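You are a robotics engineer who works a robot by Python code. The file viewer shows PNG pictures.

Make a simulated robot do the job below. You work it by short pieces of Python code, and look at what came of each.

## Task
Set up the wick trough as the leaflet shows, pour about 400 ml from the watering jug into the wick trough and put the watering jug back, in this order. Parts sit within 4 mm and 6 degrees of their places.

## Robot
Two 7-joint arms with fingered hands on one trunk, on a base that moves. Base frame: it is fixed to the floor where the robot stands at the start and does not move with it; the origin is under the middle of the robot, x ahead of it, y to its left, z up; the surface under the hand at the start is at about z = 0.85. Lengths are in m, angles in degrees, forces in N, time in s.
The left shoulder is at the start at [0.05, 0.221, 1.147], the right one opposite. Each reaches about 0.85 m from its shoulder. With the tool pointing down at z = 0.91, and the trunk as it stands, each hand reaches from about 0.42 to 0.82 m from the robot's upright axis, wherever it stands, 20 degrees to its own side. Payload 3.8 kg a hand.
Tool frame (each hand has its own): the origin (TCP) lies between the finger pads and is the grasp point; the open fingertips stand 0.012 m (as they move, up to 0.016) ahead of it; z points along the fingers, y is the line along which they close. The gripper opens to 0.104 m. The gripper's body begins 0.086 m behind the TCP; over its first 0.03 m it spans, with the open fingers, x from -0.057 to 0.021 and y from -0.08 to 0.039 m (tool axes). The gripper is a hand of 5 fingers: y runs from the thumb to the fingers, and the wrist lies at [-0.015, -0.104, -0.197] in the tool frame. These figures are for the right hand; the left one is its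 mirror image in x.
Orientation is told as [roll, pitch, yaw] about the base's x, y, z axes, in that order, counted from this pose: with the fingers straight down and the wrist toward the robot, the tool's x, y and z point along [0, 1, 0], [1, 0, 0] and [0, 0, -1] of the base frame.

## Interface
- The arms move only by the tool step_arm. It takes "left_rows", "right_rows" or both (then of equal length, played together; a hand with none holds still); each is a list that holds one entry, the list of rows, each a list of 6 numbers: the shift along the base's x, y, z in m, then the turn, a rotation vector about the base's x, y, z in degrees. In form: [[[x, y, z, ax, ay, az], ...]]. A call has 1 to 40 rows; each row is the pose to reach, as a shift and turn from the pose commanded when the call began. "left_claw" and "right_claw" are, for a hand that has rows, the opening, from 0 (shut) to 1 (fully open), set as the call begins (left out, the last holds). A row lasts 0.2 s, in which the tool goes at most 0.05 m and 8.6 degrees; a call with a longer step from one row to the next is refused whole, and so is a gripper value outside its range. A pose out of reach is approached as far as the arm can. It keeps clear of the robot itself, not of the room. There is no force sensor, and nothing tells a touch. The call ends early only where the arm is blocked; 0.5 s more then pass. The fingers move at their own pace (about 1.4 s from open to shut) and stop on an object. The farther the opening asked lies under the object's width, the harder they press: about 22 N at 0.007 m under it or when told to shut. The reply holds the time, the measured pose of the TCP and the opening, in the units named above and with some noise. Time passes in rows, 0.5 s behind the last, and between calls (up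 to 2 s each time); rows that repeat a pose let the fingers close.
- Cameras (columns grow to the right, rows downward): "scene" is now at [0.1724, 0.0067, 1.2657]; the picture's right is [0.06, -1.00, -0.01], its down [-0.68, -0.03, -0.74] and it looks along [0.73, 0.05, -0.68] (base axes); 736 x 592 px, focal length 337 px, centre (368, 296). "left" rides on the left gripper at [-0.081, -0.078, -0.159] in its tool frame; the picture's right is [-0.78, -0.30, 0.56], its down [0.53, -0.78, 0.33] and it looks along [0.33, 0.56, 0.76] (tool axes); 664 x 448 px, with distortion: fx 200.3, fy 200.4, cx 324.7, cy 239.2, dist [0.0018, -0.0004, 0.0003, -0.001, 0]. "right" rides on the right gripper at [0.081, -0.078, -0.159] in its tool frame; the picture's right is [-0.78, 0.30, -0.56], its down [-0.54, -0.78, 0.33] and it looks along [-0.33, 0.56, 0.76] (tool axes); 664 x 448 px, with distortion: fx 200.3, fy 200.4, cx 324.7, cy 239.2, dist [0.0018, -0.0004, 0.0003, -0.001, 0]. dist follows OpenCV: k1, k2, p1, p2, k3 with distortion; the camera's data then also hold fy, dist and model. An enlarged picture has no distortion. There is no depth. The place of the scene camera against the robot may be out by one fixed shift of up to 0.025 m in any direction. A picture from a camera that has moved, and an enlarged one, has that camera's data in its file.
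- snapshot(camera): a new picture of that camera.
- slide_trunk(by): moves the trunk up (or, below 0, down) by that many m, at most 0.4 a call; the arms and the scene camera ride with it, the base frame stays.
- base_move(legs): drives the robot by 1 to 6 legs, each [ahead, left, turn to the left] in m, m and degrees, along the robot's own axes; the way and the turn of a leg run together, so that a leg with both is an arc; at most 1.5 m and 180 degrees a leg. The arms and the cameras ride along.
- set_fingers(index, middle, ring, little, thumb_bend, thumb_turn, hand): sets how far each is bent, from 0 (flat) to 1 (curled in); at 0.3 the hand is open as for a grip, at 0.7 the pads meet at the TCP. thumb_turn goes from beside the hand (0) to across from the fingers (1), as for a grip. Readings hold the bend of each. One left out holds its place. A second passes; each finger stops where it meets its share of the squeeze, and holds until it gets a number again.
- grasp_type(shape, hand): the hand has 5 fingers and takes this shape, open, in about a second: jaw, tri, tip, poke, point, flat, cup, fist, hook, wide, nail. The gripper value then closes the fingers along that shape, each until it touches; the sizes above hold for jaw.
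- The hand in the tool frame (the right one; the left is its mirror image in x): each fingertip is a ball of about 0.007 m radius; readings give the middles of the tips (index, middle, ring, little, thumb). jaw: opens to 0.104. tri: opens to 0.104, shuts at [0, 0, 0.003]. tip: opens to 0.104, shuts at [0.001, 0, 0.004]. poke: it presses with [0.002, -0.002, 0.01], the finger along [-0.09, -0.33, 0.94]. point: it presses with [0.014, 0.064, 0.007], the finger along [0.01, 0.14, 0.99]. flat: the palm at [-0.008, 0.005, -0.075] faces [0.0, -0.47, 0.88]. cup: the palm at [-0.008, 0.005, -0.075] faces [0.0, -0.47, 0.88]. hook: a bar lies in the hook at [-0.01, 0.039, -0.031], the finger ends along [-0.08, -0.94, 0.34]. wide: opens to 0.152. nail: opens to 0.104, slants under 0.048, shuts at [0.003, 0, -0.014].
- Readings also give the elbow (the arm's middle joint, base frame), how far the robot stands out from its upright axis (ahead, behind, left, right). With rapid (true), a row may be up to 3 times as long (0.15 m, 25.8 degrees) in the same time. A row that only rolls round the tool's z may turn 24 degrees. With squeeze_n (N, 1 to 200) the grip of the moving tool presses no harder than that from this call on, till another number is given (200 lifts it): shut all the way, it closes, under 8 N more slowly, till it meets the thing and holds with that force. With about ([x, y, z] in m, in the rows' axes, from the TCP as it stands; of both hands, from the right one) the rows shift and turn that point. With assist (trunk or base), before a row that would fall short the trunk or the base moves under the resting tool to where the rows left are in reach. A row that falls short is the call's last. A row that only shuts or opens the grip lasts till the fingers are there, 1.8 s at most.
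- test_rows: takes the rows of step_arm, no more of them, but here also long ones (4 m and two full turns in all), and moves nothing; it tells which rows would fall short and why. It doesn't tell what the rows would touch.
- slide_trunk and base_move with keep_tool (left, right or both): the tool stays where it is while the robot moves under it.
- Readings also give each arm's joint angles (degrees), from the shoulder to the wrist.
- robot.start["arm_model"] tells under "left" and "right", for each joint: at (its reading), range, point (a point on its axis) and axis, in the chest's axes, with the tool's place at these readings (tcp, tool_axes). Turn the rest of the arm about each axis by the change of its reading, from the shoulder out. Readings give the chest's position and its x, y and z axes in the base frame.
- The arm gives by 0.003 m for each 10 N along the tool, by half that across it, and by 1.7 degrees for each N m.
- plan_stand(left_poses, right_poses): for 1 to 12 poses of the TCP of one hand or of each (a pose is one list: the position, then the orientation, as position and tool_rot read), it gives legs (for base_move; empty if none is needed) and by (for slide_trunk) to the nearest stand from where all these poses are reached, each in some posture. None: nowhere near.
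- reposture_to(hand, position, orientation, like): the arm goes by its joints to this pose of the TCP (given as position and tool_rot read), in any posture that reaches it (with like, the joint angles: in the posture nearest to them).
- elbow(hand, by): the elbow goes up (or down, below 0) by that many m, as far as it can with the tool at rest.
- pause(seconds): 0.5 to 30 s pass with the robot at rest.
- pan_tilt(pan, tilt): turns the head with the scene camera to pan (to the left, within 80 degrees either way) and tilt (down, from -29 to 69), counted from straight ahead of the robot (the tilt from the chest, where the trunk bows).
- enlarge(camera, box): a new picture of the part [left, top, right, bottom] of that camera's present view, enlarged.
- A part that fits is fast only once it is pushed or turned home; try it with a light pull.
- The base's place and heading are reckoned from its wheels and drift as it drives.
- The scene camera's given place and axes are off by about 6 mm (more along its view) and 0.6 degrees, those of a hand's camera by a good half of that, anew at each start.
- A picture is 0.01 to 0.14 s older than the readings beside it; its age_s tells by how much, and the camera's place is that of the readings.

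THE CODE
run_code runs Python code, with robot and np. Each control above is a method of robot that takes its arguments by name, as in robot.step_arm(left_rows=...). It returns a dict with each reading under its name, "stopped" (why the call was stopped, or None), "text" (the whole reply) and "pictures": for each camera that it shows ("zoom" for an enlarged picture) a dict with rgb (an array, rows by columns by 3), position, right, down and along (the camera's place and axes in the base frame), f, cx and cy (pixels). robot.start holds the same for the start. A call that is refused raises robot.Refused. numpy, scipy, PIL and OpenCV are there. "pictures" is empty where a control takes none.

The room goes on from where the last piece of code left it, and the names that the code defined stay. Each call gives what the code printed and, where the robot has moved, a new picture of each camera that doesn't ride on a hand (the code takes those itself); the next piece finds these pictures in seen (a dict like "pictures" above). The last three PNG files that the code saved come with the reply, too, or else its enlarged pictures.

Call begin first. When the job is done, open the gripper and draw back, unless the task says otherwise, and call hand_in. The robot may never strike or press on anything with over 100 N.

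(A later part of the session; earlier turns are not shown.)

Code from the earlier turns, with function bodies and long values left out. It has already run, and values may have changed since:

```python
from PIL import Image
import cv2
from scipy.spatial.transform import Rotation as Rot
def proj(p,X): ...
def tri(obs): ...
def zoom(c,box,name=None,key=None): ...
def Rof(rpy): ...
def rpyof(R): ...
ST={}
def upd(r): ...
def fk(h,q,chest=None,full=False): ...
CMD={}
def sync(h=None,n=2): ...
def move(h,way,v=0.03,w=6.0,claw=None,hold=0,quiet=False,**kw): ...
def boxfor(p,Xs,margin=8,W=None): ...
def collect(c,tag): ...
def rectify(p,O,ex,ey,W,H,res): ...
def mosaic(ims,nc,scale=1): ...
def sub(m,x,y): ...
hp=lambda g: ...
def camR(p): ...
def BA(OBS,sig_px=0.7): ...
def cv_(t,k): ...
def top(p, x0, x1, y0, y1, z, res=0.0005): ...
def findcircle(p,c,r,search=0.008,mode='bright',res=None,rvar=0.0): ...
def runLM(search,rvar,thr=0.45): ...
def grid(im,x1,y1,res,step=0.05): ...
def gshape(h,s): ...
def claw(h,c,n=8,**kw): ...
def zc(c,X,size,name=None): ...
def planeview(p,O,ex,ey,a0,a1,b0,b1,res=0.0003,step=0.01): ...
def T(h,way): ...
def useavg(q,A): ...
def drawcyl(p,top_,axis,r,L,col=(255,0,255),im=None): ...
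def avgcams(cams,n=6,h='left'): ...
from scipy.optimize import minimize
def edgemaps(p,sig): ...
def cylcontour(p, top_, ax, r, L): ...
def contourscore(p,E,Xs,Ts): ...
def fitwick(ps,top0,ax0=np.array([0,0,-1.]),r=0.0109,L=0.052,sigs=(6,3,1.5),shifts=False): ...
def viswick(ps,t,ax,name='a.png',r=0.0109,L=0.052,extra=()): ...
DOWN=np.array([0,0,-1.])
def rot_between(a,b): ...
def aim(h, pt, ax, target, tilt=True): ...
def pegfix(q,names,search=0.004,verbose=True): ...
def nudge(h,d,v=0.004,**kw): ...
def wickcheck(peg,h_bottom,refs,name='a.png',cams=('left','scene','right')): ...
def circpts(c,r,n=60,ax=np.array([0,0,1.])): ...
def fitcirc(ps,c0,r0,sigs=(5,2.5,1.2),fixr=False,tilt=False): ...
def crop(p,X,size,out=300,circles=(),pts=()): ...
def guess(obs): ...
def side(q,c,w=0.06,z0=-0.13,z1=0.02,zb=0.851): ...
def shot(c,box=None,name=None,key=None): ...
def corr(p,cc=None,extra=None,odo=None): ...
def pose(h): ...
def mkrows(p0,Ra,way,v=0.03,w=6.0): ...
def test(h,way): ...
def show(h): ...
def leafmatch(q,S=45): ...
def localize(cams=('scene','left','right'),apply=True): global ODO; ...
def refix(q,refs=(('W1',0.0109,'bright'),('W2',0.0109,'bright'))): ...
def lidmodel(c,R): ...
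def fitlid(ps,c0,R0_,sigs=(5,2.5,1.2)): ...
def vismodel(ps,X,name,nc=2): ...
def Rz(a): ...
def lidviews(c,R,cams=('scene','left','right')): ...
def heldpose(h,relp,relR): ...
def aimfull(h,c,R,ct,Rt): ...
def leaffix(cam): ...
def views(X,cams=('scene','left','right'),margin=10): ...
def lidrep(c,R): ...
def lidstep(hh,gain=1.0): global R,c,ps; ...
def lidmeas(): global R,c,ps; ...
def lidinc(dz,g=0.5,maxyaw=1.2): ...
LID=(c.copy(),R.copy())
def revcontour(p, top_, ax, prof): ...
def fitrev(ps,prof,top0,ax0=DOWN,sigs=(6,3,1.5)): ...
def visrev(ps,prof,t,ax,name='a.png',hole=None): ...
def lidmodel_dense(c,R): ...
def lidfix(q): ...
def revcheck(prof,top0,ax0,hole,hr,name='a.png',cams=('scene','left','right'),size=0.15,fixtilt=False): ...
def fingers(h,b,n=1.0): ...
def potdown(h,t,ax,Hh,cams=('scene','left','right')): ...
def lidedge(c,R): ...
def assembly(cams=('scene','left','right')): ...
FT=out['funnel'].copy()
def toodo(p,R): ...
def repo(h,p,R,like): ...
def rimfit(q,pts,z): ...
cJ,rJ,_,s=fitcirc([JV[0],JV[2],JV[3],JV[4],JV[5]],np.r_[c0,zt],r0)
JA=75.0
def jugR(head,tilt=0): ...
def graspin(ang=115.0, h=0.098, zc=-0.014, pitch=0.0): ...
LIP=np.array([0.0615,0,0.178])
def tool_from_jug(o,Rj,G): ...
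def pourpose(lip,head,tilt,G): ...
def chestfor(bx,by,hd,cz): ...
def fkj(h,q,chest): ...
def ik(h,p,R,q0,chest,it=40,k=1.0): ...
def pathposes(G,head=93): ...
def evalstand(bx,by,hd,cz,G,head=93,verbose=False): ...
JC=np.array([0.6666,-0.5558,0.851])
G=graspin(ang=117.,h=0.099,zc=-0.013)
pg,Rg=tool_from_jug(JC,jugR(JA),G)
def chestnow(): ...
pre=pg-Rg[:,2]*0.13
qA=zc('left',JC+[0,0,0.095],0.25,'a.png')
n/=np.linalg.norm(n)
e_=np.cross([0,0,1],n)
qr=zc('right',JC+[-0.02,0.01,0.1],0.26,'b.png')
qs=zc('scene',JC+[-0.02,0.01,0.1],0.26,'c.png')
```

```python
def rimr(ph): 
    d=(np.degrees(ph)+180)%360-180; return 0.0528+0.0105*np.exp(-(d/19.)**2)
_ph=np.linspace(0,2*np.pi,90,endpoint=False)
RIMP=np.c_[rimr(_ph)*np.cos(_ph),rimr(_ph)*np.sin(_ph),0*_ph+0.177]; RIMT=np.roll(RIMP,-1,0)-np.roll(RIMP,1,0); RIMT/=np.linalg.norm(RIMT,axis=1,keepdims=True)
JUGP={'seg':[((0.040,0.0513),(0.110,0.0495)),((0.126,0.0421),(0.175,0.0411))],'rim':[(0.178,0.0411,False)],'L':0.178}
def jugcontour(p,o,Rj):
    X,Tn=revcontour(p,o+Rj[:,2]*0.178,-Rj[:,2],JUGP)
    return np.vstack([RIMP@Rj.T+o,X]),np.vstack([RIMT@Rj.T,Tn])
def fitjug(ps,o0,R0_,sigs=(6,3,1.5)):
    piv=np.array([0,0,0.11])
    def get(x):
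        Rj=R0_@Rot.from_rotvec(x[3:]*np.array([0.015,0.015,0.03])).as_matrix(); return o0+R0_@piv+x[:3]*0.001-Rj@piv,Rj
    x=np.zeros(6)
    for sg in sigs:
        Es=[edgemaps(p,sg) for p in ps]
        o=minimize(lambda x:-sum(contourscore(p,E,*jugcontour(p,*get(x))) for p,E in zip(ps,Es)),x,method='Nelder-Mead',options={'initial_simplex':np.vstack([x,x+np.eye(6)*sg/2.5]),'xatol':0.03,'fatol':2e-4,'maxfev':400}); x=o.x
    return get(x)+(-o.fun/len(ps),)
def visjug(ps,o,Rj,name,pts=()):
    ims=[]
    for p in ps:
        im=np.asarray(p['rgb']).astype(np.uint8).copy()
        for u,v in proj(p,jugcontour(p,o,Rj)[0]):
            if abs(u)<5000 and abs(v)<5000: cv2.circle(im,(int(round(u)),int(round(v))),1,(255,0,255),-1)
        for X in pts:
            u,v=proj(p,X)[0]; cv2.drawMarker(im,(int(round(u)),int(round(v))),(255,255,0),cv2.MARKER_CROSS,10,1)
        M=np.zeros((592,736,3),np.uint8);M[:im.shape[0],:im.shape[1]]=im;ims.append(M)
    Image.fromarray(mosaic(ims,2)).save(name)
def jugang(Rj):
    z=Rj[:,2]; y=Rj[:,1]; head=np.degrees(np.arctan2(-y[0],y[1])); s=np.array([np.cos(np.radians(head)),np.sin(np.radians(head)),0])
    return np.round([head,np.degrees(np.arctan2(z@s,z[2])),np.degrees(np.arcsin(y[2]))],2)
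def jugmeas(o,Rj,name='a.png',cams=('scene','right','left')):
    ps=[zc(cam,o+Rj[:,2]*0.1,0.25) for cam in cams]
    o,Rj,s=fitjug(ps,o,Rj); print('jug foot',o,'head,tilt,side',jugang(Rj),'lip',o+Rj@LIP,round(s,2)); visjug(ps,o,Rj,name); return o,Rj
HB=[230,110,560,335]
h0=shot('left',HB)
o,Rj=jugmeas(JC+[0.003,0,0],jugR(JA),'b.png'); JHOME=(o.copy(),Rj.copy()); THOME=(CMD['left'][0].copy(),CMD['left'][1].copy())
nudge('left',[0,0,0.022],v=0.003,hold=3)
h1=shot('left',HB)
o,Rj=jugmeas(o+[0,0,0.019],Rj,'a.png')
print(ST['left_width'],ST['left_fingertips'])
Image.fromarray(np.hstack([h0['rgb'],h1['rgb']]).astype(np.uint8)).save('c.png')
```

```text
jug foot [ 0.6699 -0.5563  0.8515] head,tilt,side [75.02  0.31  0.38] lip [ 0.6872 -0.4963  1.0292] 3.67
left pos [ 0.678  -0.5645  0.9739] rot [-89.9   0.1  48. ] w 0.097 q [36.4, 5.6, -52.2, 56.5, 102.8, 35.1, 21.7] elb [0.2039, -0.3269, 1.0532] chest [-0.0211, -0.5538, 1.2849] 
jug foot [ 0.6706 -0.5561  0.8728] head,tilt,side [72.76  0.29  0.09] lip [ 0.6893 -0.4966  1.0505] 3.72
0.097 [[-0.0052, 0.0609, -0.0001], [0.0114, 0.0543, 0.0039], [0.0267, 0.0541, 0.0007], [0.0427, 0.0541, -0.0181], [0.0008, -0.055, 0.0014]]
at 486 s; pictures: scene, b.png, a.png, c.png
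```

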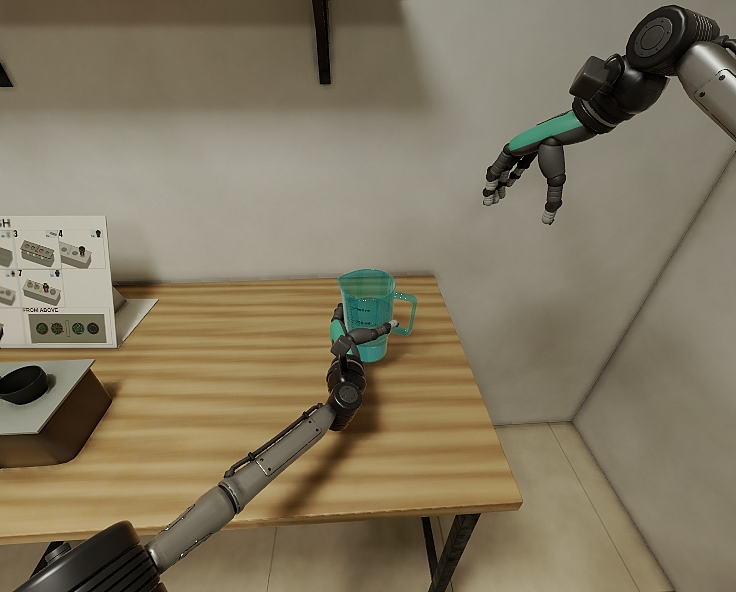

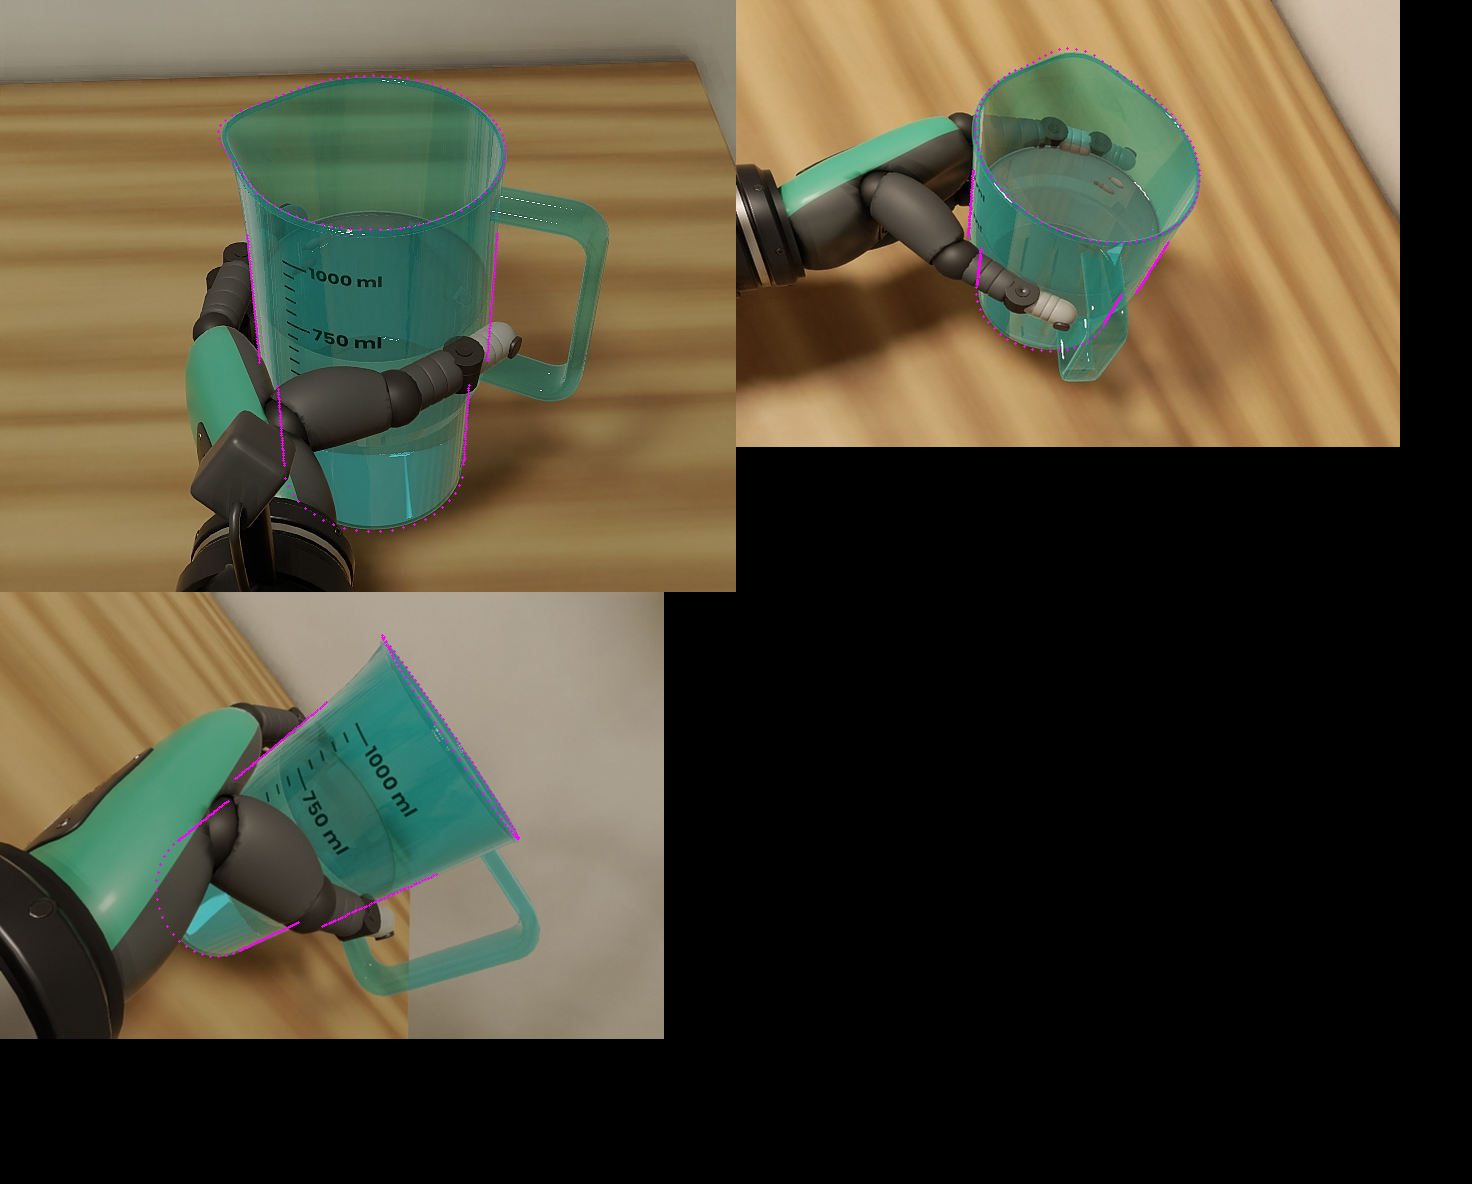

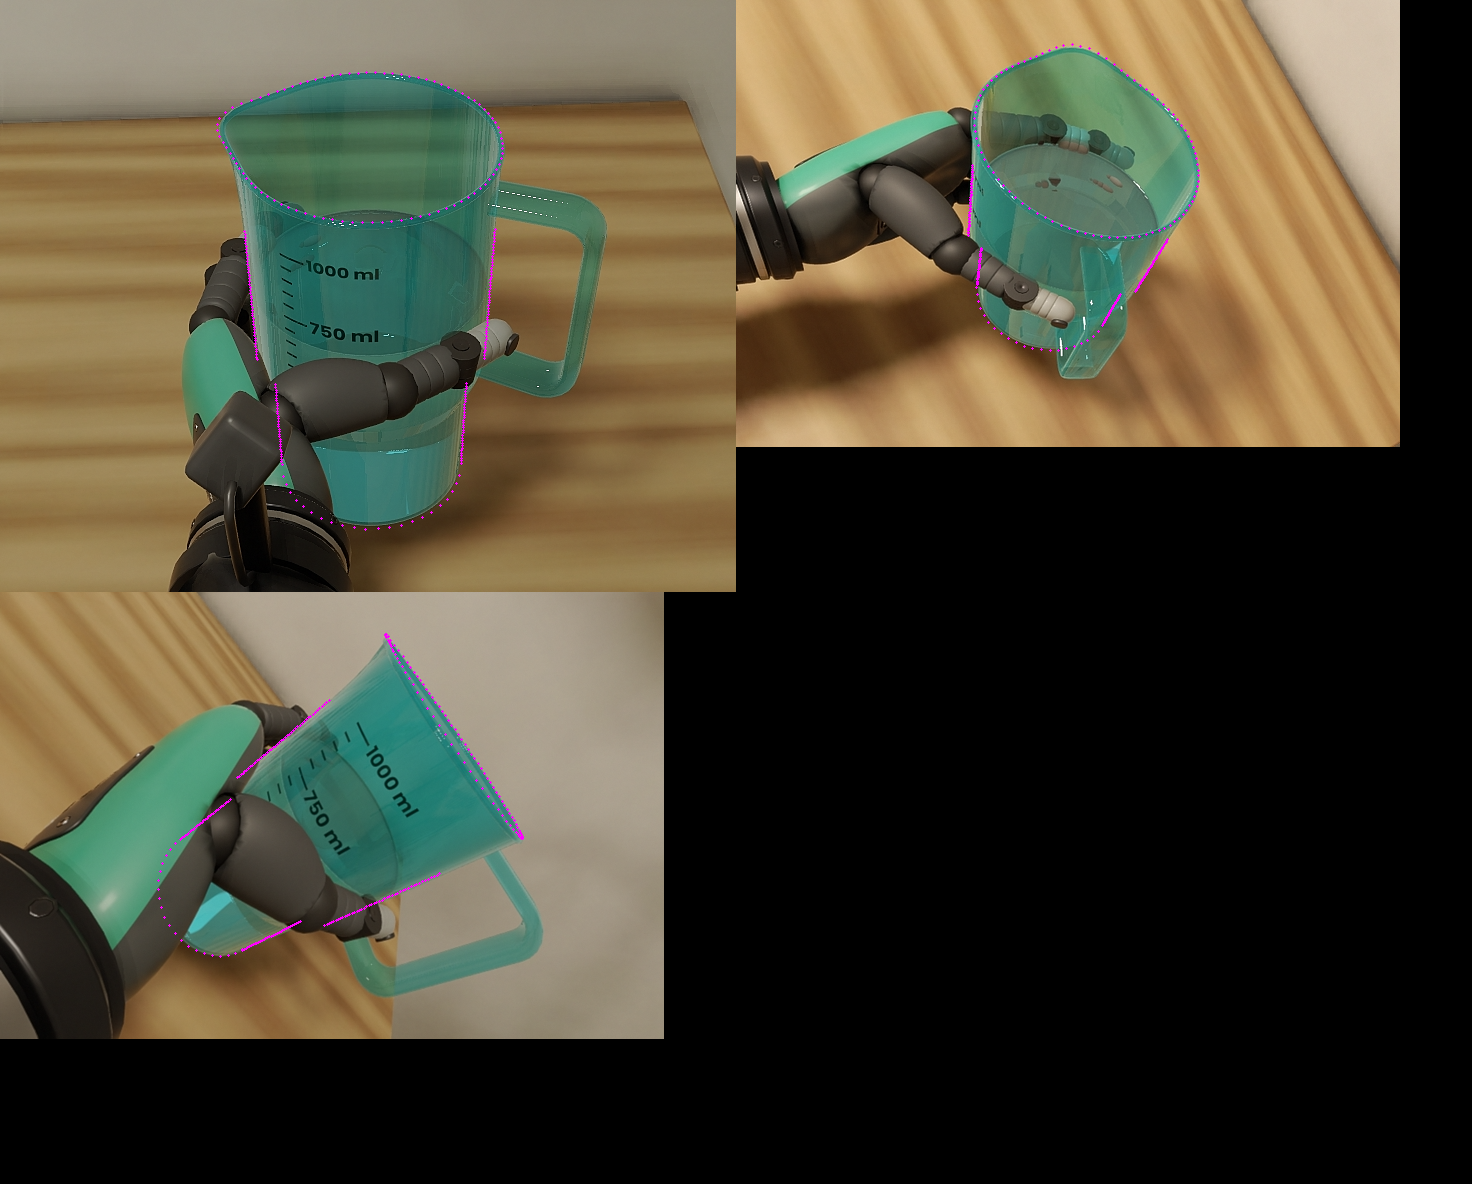

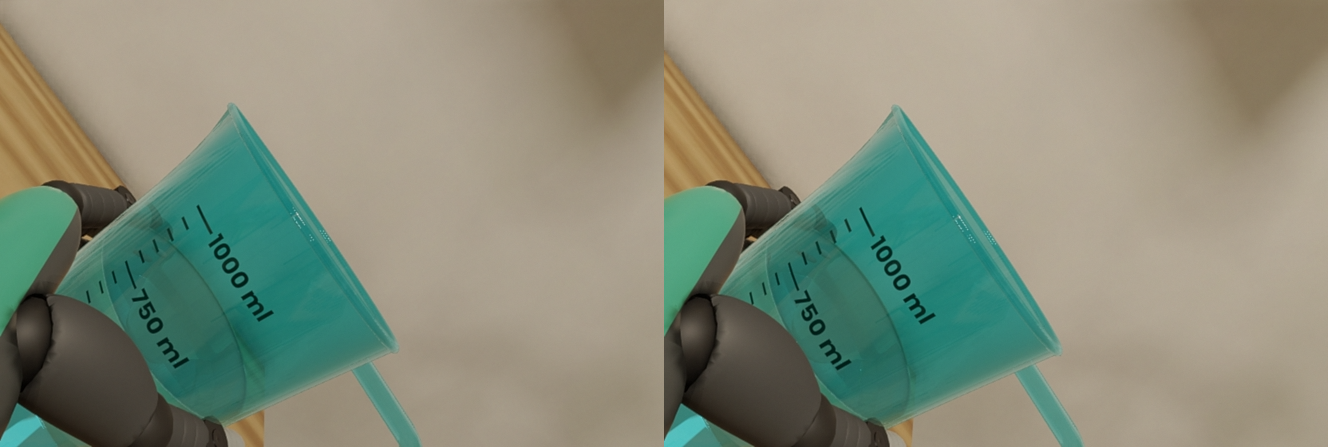

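```python
def setG(o,Rj):
    global G
    p,R_=CMD['left']; G=(Rj.T@(p-o),Rj.T@R_)
setG(o,jugR(74.3,0.3)); print(G)
gx,gy,gz=np.meshgrid(np.arange(-0.064,0.064,0.001)+0.0005,np.arange(-0.054,0.054,0.001)+0.0005,np.arange(0.001,0.1765,0.001)+0.0005,indexing='ij')
rin=np.interp(gz,[0.001,0.054,0.0666,0.08,0.103,0.136,0.1765],[0.040,0.0408,0.0482,0.0485,0.04896,0.04987,0.0511])+0.0105*np.clip((gz-0.135)/0.0415,0,1)**2*np.exp(-(np.degrees(np.arctan2(gy,gx))/19.)**2)
ins=np.hypot(gx,gy)<rin; VX,VZ=gx[ins],gz[ins]
def vol_level(z): return (np.clip((z-VZ)/0.001+0.5,0,1)).sum()*1e-3
def vol_tilt(th,head=0.0):
    s,c_=np.sin(np.radians(th)),np.cos(np.radians(th)); return ((VZ*c_-VX*s)<(0.1765*c_-0.0615*s+head)).sum()*1e-3
print([(z,round(vol_level(z))) for z in (0.045,0.05,0.052,0.054,0.06,0.0732,0.0867,0.1078,0.1199,0.1519)])
print([(th,round(vol_tilt(th)),round(vol_tilt(th,0.002))) for th in (44,46,48,50,55,60,63,66,68,70,72,74,76)])
HEAD=93.0; SP=np.array([np.cos(np.radians(HEAD)),np.sin(np.radians(HEAD)),0])
# clearance of the fingers (as points with a radius) from the lid and the funnel
FP=np.array([[x_,y_,z_] for x_ in (-0.012,0.008,0.027,0.046) for y_,z_ in ((0.035,-0.068),(0.052,-0.05),(0.066,-0.034),(0.066,-0.013),(0.058,0.002))]+[[x_,y_,z_] for x_ in (-0.015,0.02,0.05) for y_,z_ in ((0.025,-0.09),(0.0,-0.11))])
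def clear(lip,tilt):
    p,R_=pourpose(lip,HEAD,tilt,G); X=FP@R_.T+p; L=(X-LID[0])@LID[1]
    d=np.linalg.norm(np.maximum(np.c_[abs(L[:,0])-0.185,abs(L[:,1])-0.073,L[:,2]],0),axis=1)-0.012
    df=np.hypot(np.maximum(np.linalg.norm((X-FT)[:,:2],axis=1)-0.03,0),np.maximum(X[:,2]-FT[2],0))-0.012
    Rj=jugR(HEAD,tilt); oo=lip-Rj@LIP; zz=np.linspace(0,0.178,60); W=np.c_[np.interp(zz,[0,0.054,0.0666,0.135,0.155,0.178],[0.041,0.042,0.0495,0.051,0.0545,0.0633]),0*zz,zz]@Rj.T+oo
    Lw=(W-LID[0])@LID[1]; dw=np.linalg.norm(np.maximum(np.c_[abs(Lw[:,0])-0.185,abs(Lw[:,1])-0.073,Lw[:,2]],0),axis=1)
    dwf=np.hypot(np.maximum(np.linalg.norm((W-FT)[:,:2],axis=1)-0.03,0),np.maximum(W[:,2]-FT[2],0))
    return np.round(np.array([d.min(),df.min(),dw.min(),dwf.min(),W[:,2].min()-0.851])*1000)
for tilt in (35,42,47,52,58,65,72):
    print(tilt,[(hh,clear(FT-SP*0.010+[0,0,hh],tilt).tolist()) for hh in (0.015,0.022,0.03,0.038)])
way=[tool_from_jug(np.array([0.668,-0.555,0.93]),jugR(74.3),G),tool_from_jug(np.array([0.56,-0.35,0.93]),jugR(84),G),tool_from_jug(np.array([0.505,-0.2,0.93]),jugR(HEAD),G)]+[pourpose(FT-SP*b+[0,0,hh],HEAD,t_,G) for t_,b,hh in ((20,0.08,0.08),(40,0.02,0.05),(50,0.01,0.03),(62,0.01,0.02),(76,0.01,0.015))]
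print(T('left',way)[:500])
```

```text
(array([-0.0069, -0.0084,  0.0991]), array([[ 0.0052,  0.8965, -0.4431],
       [ 0.    , -0.4431, -0.8965],
       [-1.    ,  0.0047, -0.0023]]))
[(0.045, 225), (0.05, 251), (0.052, 261), (0.054, 272), (0.06, 306), (0.0732, 399), (0.0867, 498), (0.1078, 657), (0.1199, 749), (0.1519, 999)]
[(44, 734, 757), (46, 702, 725), (48, 668, 691), (50, 633, 657), (55, 539, 563), (60, 426, 453), (63, 348, 375), (66, 271, 297), (68, 223, 247), (70, 177, 199), (72, 134, 155), (74, 96, 114), (76, 62, 77)]
35 [(0.015, [-12.0, 2.0, 0.0, 0.0, 19.0]), (0.022, [-12.0, 2.0, 3.0, 5.0, 26.0]), (0.03, [-12.0, 2.0, 7.0, 10.0, 34.0]), (0.038, [-12.0, 2.0, 12.0, 16.0, 42.0])]
42 [(0.015, [-12.0, 9.0, 7.0, 2.0, 35.0]), (0.022, [-9.0, 9.0, 12.0, 8.0, 42.0]), (0.03, [-8.0, 9.0, 17.0, 14.0, 50.0]), (0.038, [-7.0, 9.0, 23.0, 21.0, 58.0])]
47 [(0.015, [-12.0, 13.0, 13.0, 5.0, 47.0]), (0.022, [-6.0, 13.0, 18.0, 10.0, 54.0]), (0.03, [-3.0, 13.0, 24.0, 17.0, 62.0]), (0.038, [1.0, 13.0, 30.0, 24.0, 70.0])]
52 [(0.015, [-9.0, 17.0, 19.0, 7.0, 60.0]), (0.022, [-2.0, 17.0, 25.0, 13.0, 67.0]), (0.03, [4.0, 17.0, 31.0, 20.0, 75.0]), (0.038, [8.0, 17.0, 37.0, 27.0, 83.0])]
58 [(0.015, [-3.0, 22.0, 26.0, 9.0, 76.0]), (0.022, [4.0, 22.0, 32.0, 16.0, 83.0]), (0.03, [12.0, 22.0, 39.0, 23.0, 91.0]), (0.038, [17.0, 22.0, 46.0, 31.0, 99.0])]
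65 [(0.015, [5.0, 26.0, 34.0, 12.0, 97.0]), (0.022, [12.0, 26.0, 41.0, 19.0, 104.0]), (0.03, [20.0, 26.0, 48.0, 27.0, 112.0]), (0.038, [27.0, 26.0, 55.0, 34.0, 120.0])]
72 [(0.015, [14.0, 30.0, 42.0, 13.0, 118.0]), (0.022, [20.0, 30.0, 49.0, 20.0, 125.0]), (0.03, [28.0, 30.0, 56.0, 28.0, 133.0]), (0.038, [35.0, 31.0, 64.0, 36.0, 141.0])]
every row is in reach
left fingertips at the last pose, as now bent (base frame): [[0.532, -0.08, 1.0], [0.533, -0.097, 1.003], [0.531, -0.112, 0.997], [0.515, -0.126, 0.984], [0.483, -0.114, 1.099]]
at 486 s; pictures: scene
```

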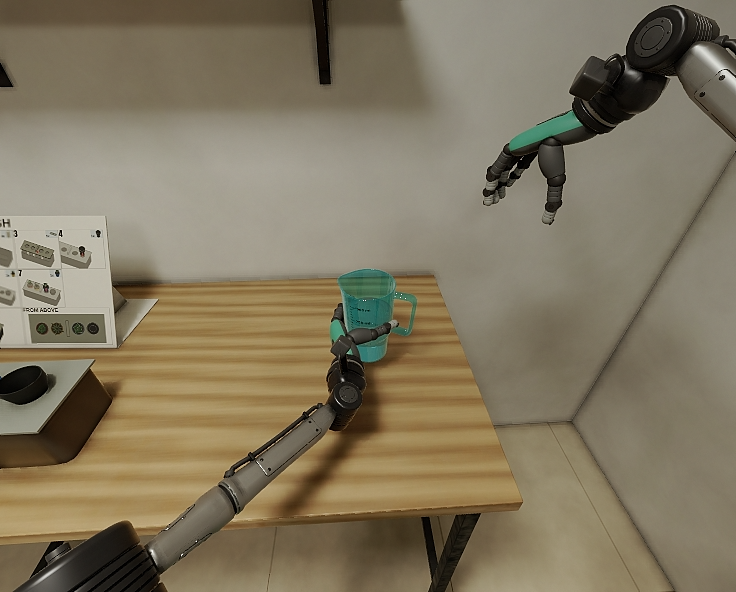

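```python
def smooth(h,fn,n,hold=0):
    # fn(s)->(p,R), s eased 0..1, one pose per row
    way=[fn(0.5-0.5*np.cos(np.pi*i/n)) for i in range(1,n+1)]
    return move(h,way,v=0.049,w=8.5,hold=hold)
def jugway(o0,h0_,o1,h1_): return lambda s:tool_from_jug(o0+(o1-o0)*s,jugR(h0_+(h1_-h0_)*s),G)
oA=o.copy(); oB=np.array([0.664,-0.55,0.925]); oC=np.array([0.505,-0.22,0.925])
smooth('left',jugway(oA,74.3,oB,74.3),10)
smooth('left',jugway(oB,74.3,oC,HEAD),36)
lipC=oC+jugR(HEAD)@LIP; lipD=FT-SP*0.045+[0,0,0.065]
smooth('left',lambda s:pourpose(lipC+(lipD-lipC)*s,HEAD,35*s,G),30,hold=2)
print(ST['left_width'],ST['left_fingertips'])
move('right',[([0.55,-0.6,1.25],[0,0,55]),([0.56,-0.42,1.24],[0,0,75])],v=0.04,w=8)
upd(robot.pan_tilt(pan=45,tilt=30))
Rj=jugR(HEAD,35); o,Rj=jugmeas(lipD-Rj@LIP,Rj,'a.png'); print('lip-funnel',(o+Rj@LIP-FT)*1000,'planned',(lipD-FT)*1000)
shot('left',None,'b.png'); h2=shot('left',HB); Image.fromarray(np.hstack([h1['rgb'],h2['rgb']]).astype(np.uint8)).save('c.png')
```

```text
left pos [ 0.6704 -0.5585  1.0245] rot [-89.8  -0.3  48.1] w 0.0964 q [33.3, 9.3, -47.2, 71.4, 116.6, 34.6, 2.0] elb [0.1887, -0.3054, 1.0458] chest [-0.0211, -0.5538, 1.2849] 
left pos [ 0.5139 -0.2259  1.0253] rot [-89.7   0.   66.6] w 0.0975 q [-9.4, 56.5, -22.7, 112.7, 121.6, 47.7, 19.0] elb [0.0168, -0.0926, 1.1129] chest [-0.0205, -0.5532, 1.2859] 
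left pos [ 0.5091 -0.1405  1.0303] rot [-106.9   30.6   61.8] w 0.0973 q [-21.8, 60.2, -5.6, 109.2, 126.2, 33.2, 56.6] elb [-0.0112, -0.078, 1.1381] chest [-0.0204, -0.5531, 1.2855] 
0.0973 [[-0.0055, 0.0609, 0.0013], [0.0115, 0.0532, 0.0046], [0.027, 0.0547, 0.001], [0.0434, 0.0569, -0.0185], [0.0011, -0.0544, 0.002]]
right pos [ 0.5606 -0.4193  1.2393] rot [-0.1  0.3 75.1] w 0.0804 q [96.1, -6.8, -59.0, 39.8, 87.1, -80.6, -29.6] elb [0.3036, -0.7159, 1.3234] chest [-0.0197, -0.554, 1.2847] 
jug foot [ 0.4954 -0.1878  0.9387] head,tilt,side [86.68 30.64  1.29] lip [ 0.5064 -0.0446  1.0605] 3.81
lip-funnel [ 13.2464 -48.8832  71.2181] planned [  2.3551 -44.9383  65.    ]
at 507 s; pictures: scene, a.png, b.png, c.png
```

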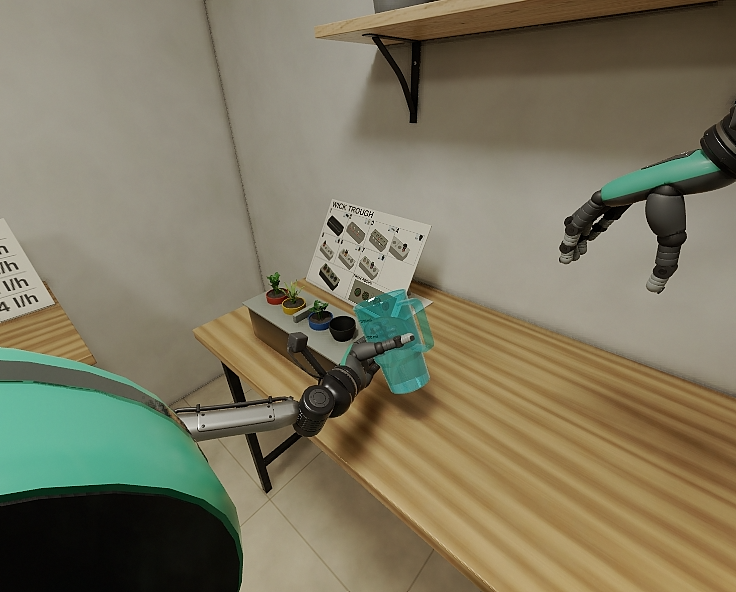

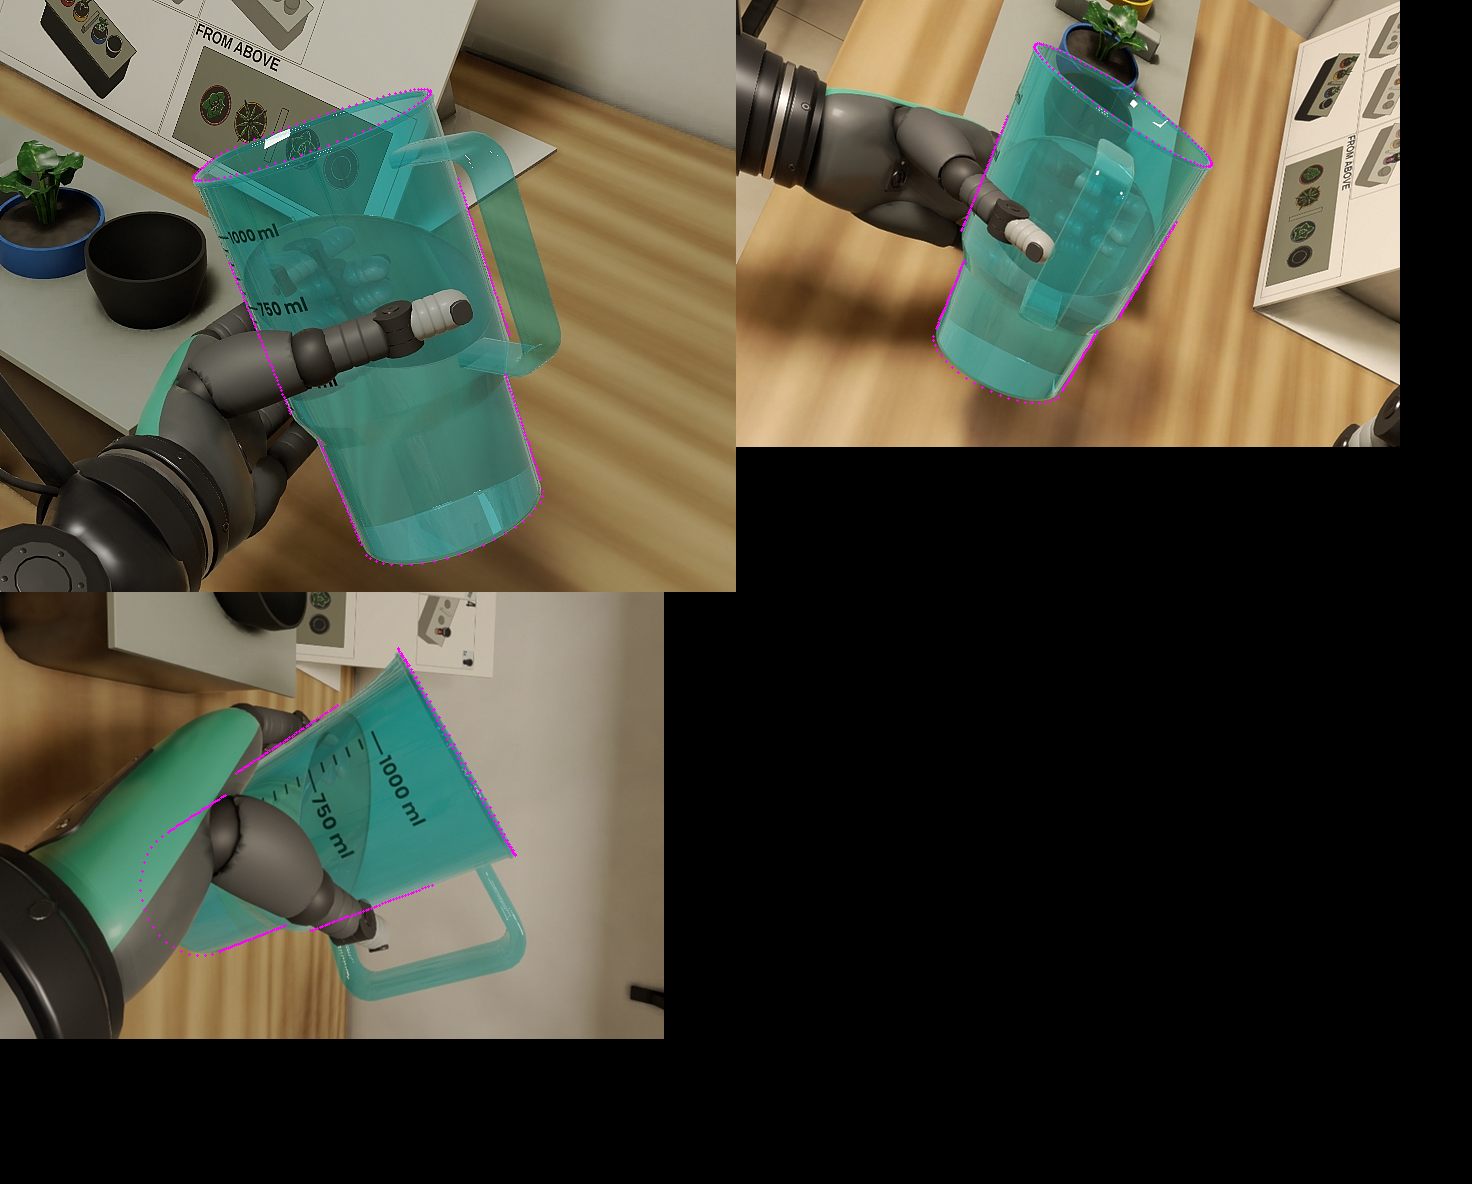

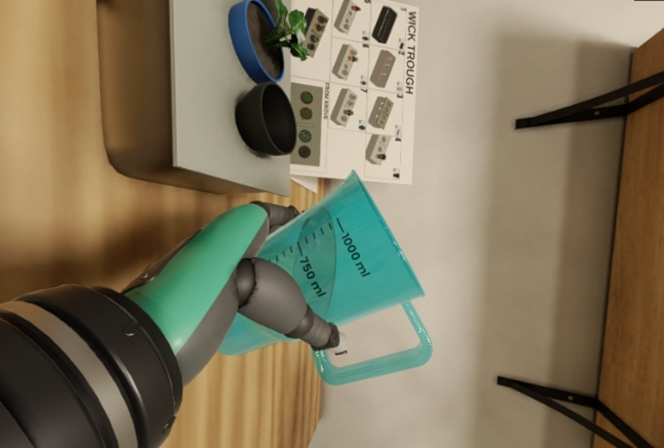

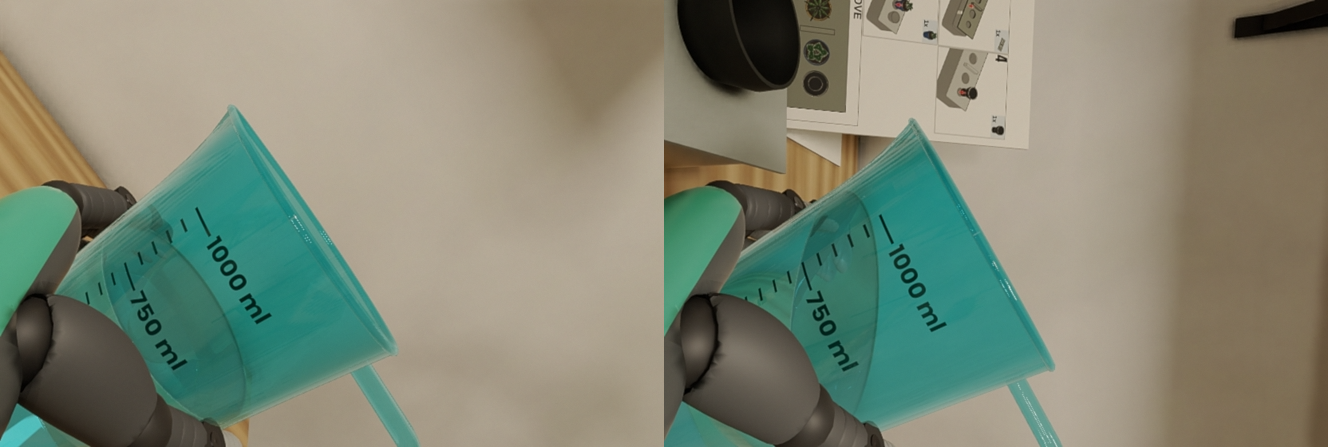

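```python
def textshift(a,b):
    ga=cv2.cvtColor(np.asarray(a['rgb']).astype(np.uint8),cv2.COLOR_RGB2GRAY);gb=cv2.cvtColor(np.asarray(b['rgb']).astype(np.uint8),cv2.COLOR_RGB2GRAY)
    out=[]
    for (x,y) in [(250,280),(175,330),(210,230)]:
        Tm=ga[y-30:y+30,x-30:x+30]; S=gb[y-60:y+60,x-60:x+60]; m=cv2.matchTemplate(S,Tm,cv2.TM_CCOEFF_NORMED); yy,xx=np.unravel_index(m.argmax(),m.shape)
        sx,sy=sub(m,xx,yy) if 0<xx<60 and 0<yy<60 else (xx,yy); out.append((round(float(sx-30),1),round(float(sy-30),1)))
    return out
for i in range(3):
    upd(robot.pause(seconds=1.5)); h3=shot('left',HB); print(textshift(h2,h3),ST['left_width'],ST['left_bend'],ST['left_fingertips'])
zc('scene',o+Rj[:,2]*0.09,0.2,'a.png'); zc('right',o+Rj[:,2]*0.09,0.2,'b.png')
```

```text
[(0.0, 0.0), (0.0, -0.0), (0.0, 0.0)] 0.1039 [0.27, 0.33, 0.32, 0.3, 0.34, 0.99] [[-0.0072, 0.0651, -0.0002], [0.0121, 0.0545, 0.0046], [0.0285, 0.0561, 0.0008], [0.0434, 0.0584, -0.0196], [0.0038, -0.0564, 0.0025]]
[(0.0, 0.0), (0.0, 0.0), (0.0, 0.0)] 0.1039 [0.27, 0.33, 0.32, 0.3, 0.34, 0.99] [[-0.0072, 0.0651, -0.0002], [0.0121, 0.0545, 0.0046], [0.0285, 0.0561, 0.0008], [0.0434, 0.0584, -0.0196], [0.0038, -0.0564, 0.0025]]
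[(0.0, 0.0), (0.0, -0.0), (0.0, -0.0)] 0.1039 [0.27, 0.33, 0.32, 0.3, 0.34, 0.99] [[-0.0072, 0.0651, -0.0002], [0.0121, 0.0545, 0.0046], [0.0285, 0.0561, 0.0008], [0.0434, 0.0584, -0.0196], [0.0038, -0.0564, 0.0025]]
at 512 s; pictures: scene, a.png, b.png
```

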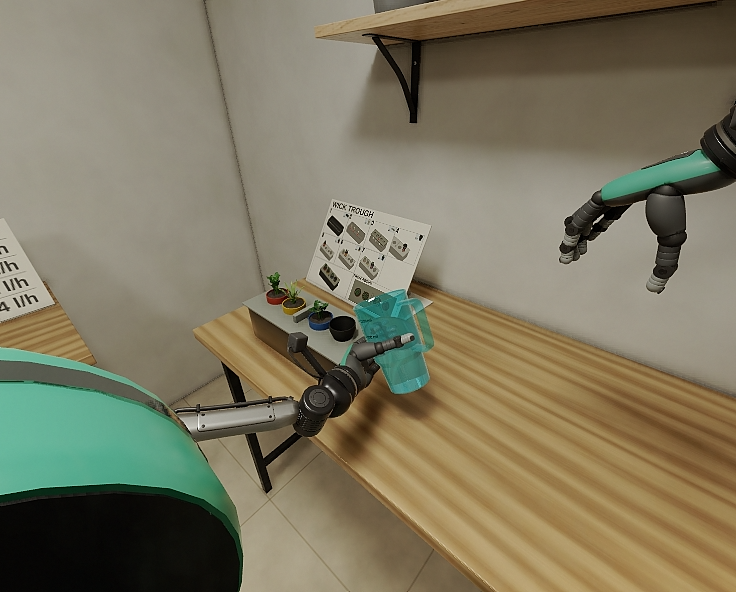

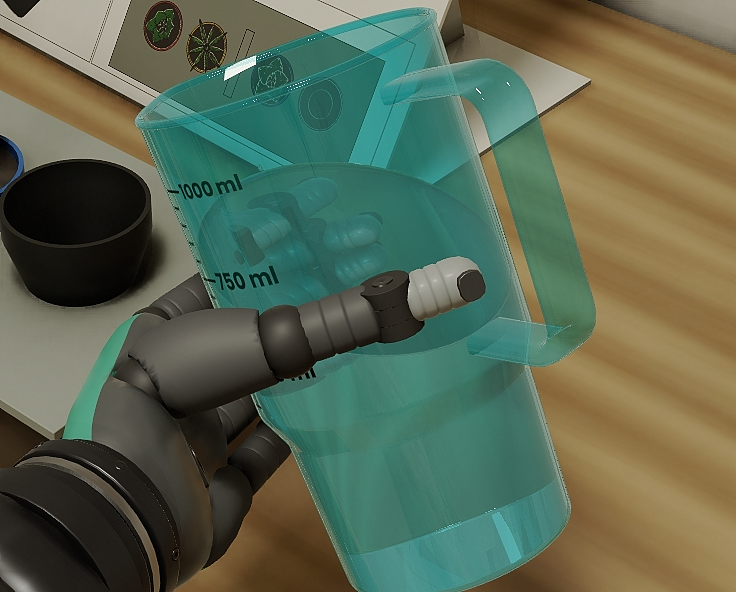

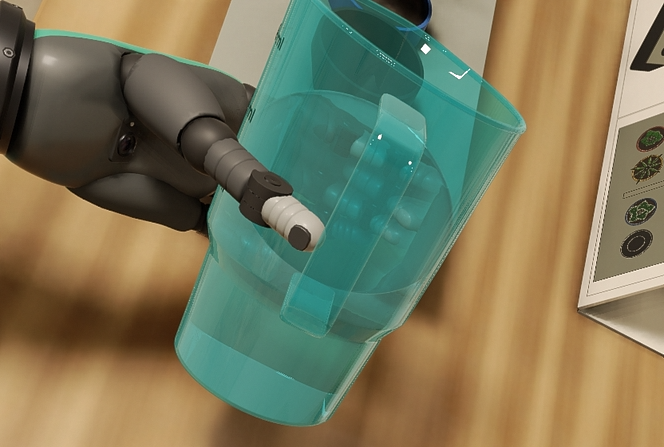

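```python
G0=G
def inhand(o,Rj):
    p,R_=pose('left'); ot=R_.T@(o-p); ax=R_.T@Rj[:,2]
    print('axis in tool',ax,'spout',R_.T@Rj[:,0],'centre at x=0',ot+ax*(-ot[0]/ax[0]),'height',-ot[0]/ax[0])
    for n,t_ in zip(['index','middle','ring','little','thumb'],ST['left_fingertips']):
        X=Rj.T@(p+R_@np.array(t_)-o); print('  ',n,'r',round(np.hypot(X[0],X[1])*1000,1),'ang',round(np.degrees(np.arctan2(X[1],X[0]))),'z',round(X[2]*1000))
o,Rj=jugmeas(o,Rj,'a.png'); inhand(o,Rj)
print('before: axis',G0[1].T@[0,0,1],'centre',G0[1].T@(np.array([0,0,0.099])-G0[0]))
show('left'); print(CMD['left'][0],rpyof(CMD['left'][1]))
```

```text
jug foot [ 0.4953 -0.1878  0.9387] head,tilt,side [84.85 30.7   0.33] lip [ 0.5089 -0.0447  1.0604] 3.79
axis in tool [-0.9946 -0.0316  0.0984] spout [-0.063   0.9402 -0.3349] centre at x=0 [ 0.      0.0012 -0.0112] height 0.10216565921482362
   index r 64.9 ang -29 z 108
   middle r 55.6 ang -38 z 90
   ring r 56.0 ang -35 z 73
   little r 55.9 ang -16 z 56
   thumb r 59.3 ang 174 z 102
before: axis [-1.      0.0047 -0.0023] centre [ 0.0002  0.0024 -0.0106]
left pos [ 0.5102 -0.1404  1.03  ] rot [-106.9   30.6   61.8] w 0.1039 q [-21.8, 60.6, -6.0, 109.3, 126.2, 33.5, 56.9] elb [-0.0097, -0.0785, 1.139] chest [-0.0198, -0.5537, 1.2847] 
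[ 0.5092 -0.1413  1.0289] [-107.0559   30.6872   61.9879]
at 512 s; pictures: a.png
```

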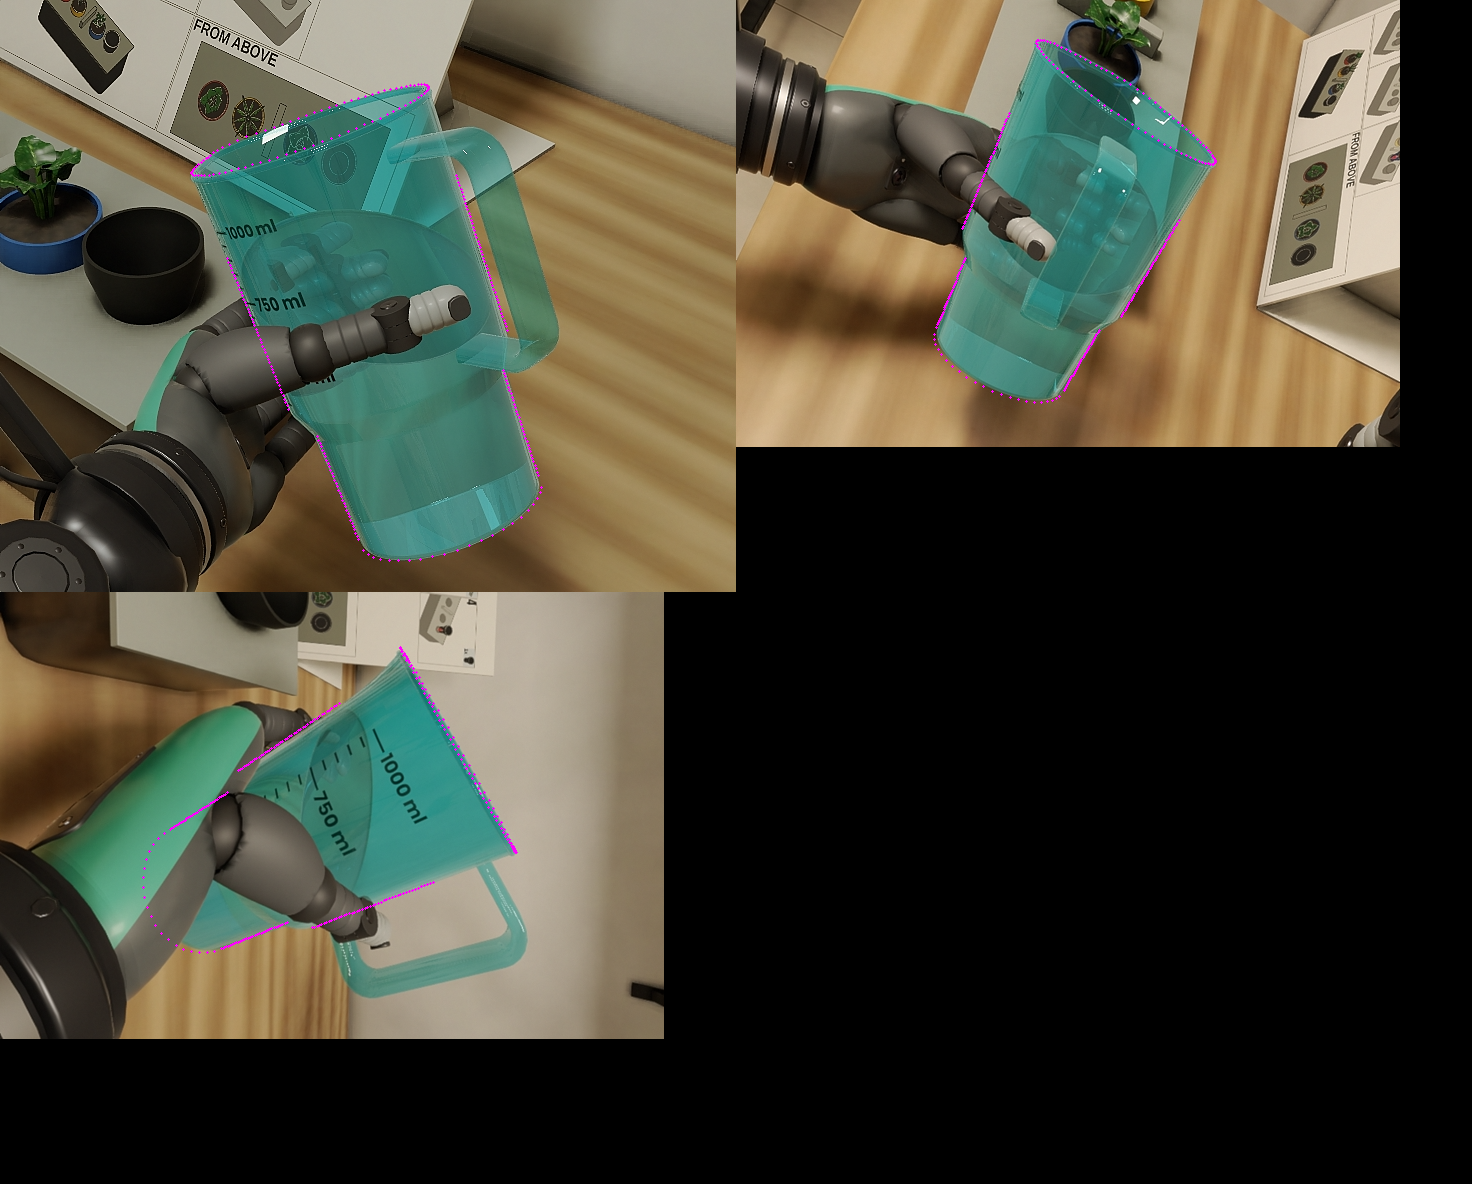

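```python
setG(o,Rj); hd0,t0,_=jugang(Rj); lip0=o+Rj@LIP
oE=np.array([0.505,-0.24,0.90]); lipE=oE+jugR(90)@LIP
R_start=Rj.copy(); rv=Rot.from_matrix(jugR(90)@R_start.T).as_rotvec()
def f(s):
    Rs=Rot.from_rotvec(rv*s).as_matrix()@R_start; return tool_from_jug(lip0+(lipE-lip0)*s-Rs@LIP,Rs,G)
smooth('left',f,30,hold=2)
o,Rj=jugmeas(oE,jugR(90),'a.png'); inhand(o,Rj); print(ST['left_width'],ST['left_bend'])
```

```text
left pos [ 0.5142 -0.2441  1.0019] rot [-95.6   1.7  70. ] w 0.096 q [-7.1, 45.6, -25.7, 106.8, 110.1, 50.5, 24.7] elb [0.0161, -0.1346, 1.0681] chest [-0.0198, -0.5539, 1.2847] 
jug foot [ 0.506  -0.2389  0.8992] head,tilt,side [91.87 -0.05 -0.33] lip [ 0.503  -0.1777  1.0772] 3.83
axis in tool [-0.9952 -0.0326  0.0925] spout [-0.0645  0.9279 -0.3672] centre at x=0 [ 0.      0.0018 -0.01  ] height 0.10167331897780671
   index r 62.9 ang -30 z 108
   middle r 53.4 ang -39 z 87
   ring r 55.5 ang -35 z 73
   little r 55.4 ang -16 z 56
   thumb r 57.9 ang 170 z 101
0.096 [0.27, 0.34, 0.33, 0.3, 0.36, 0.99]
at 518 s; pictures: scene, a.png
```

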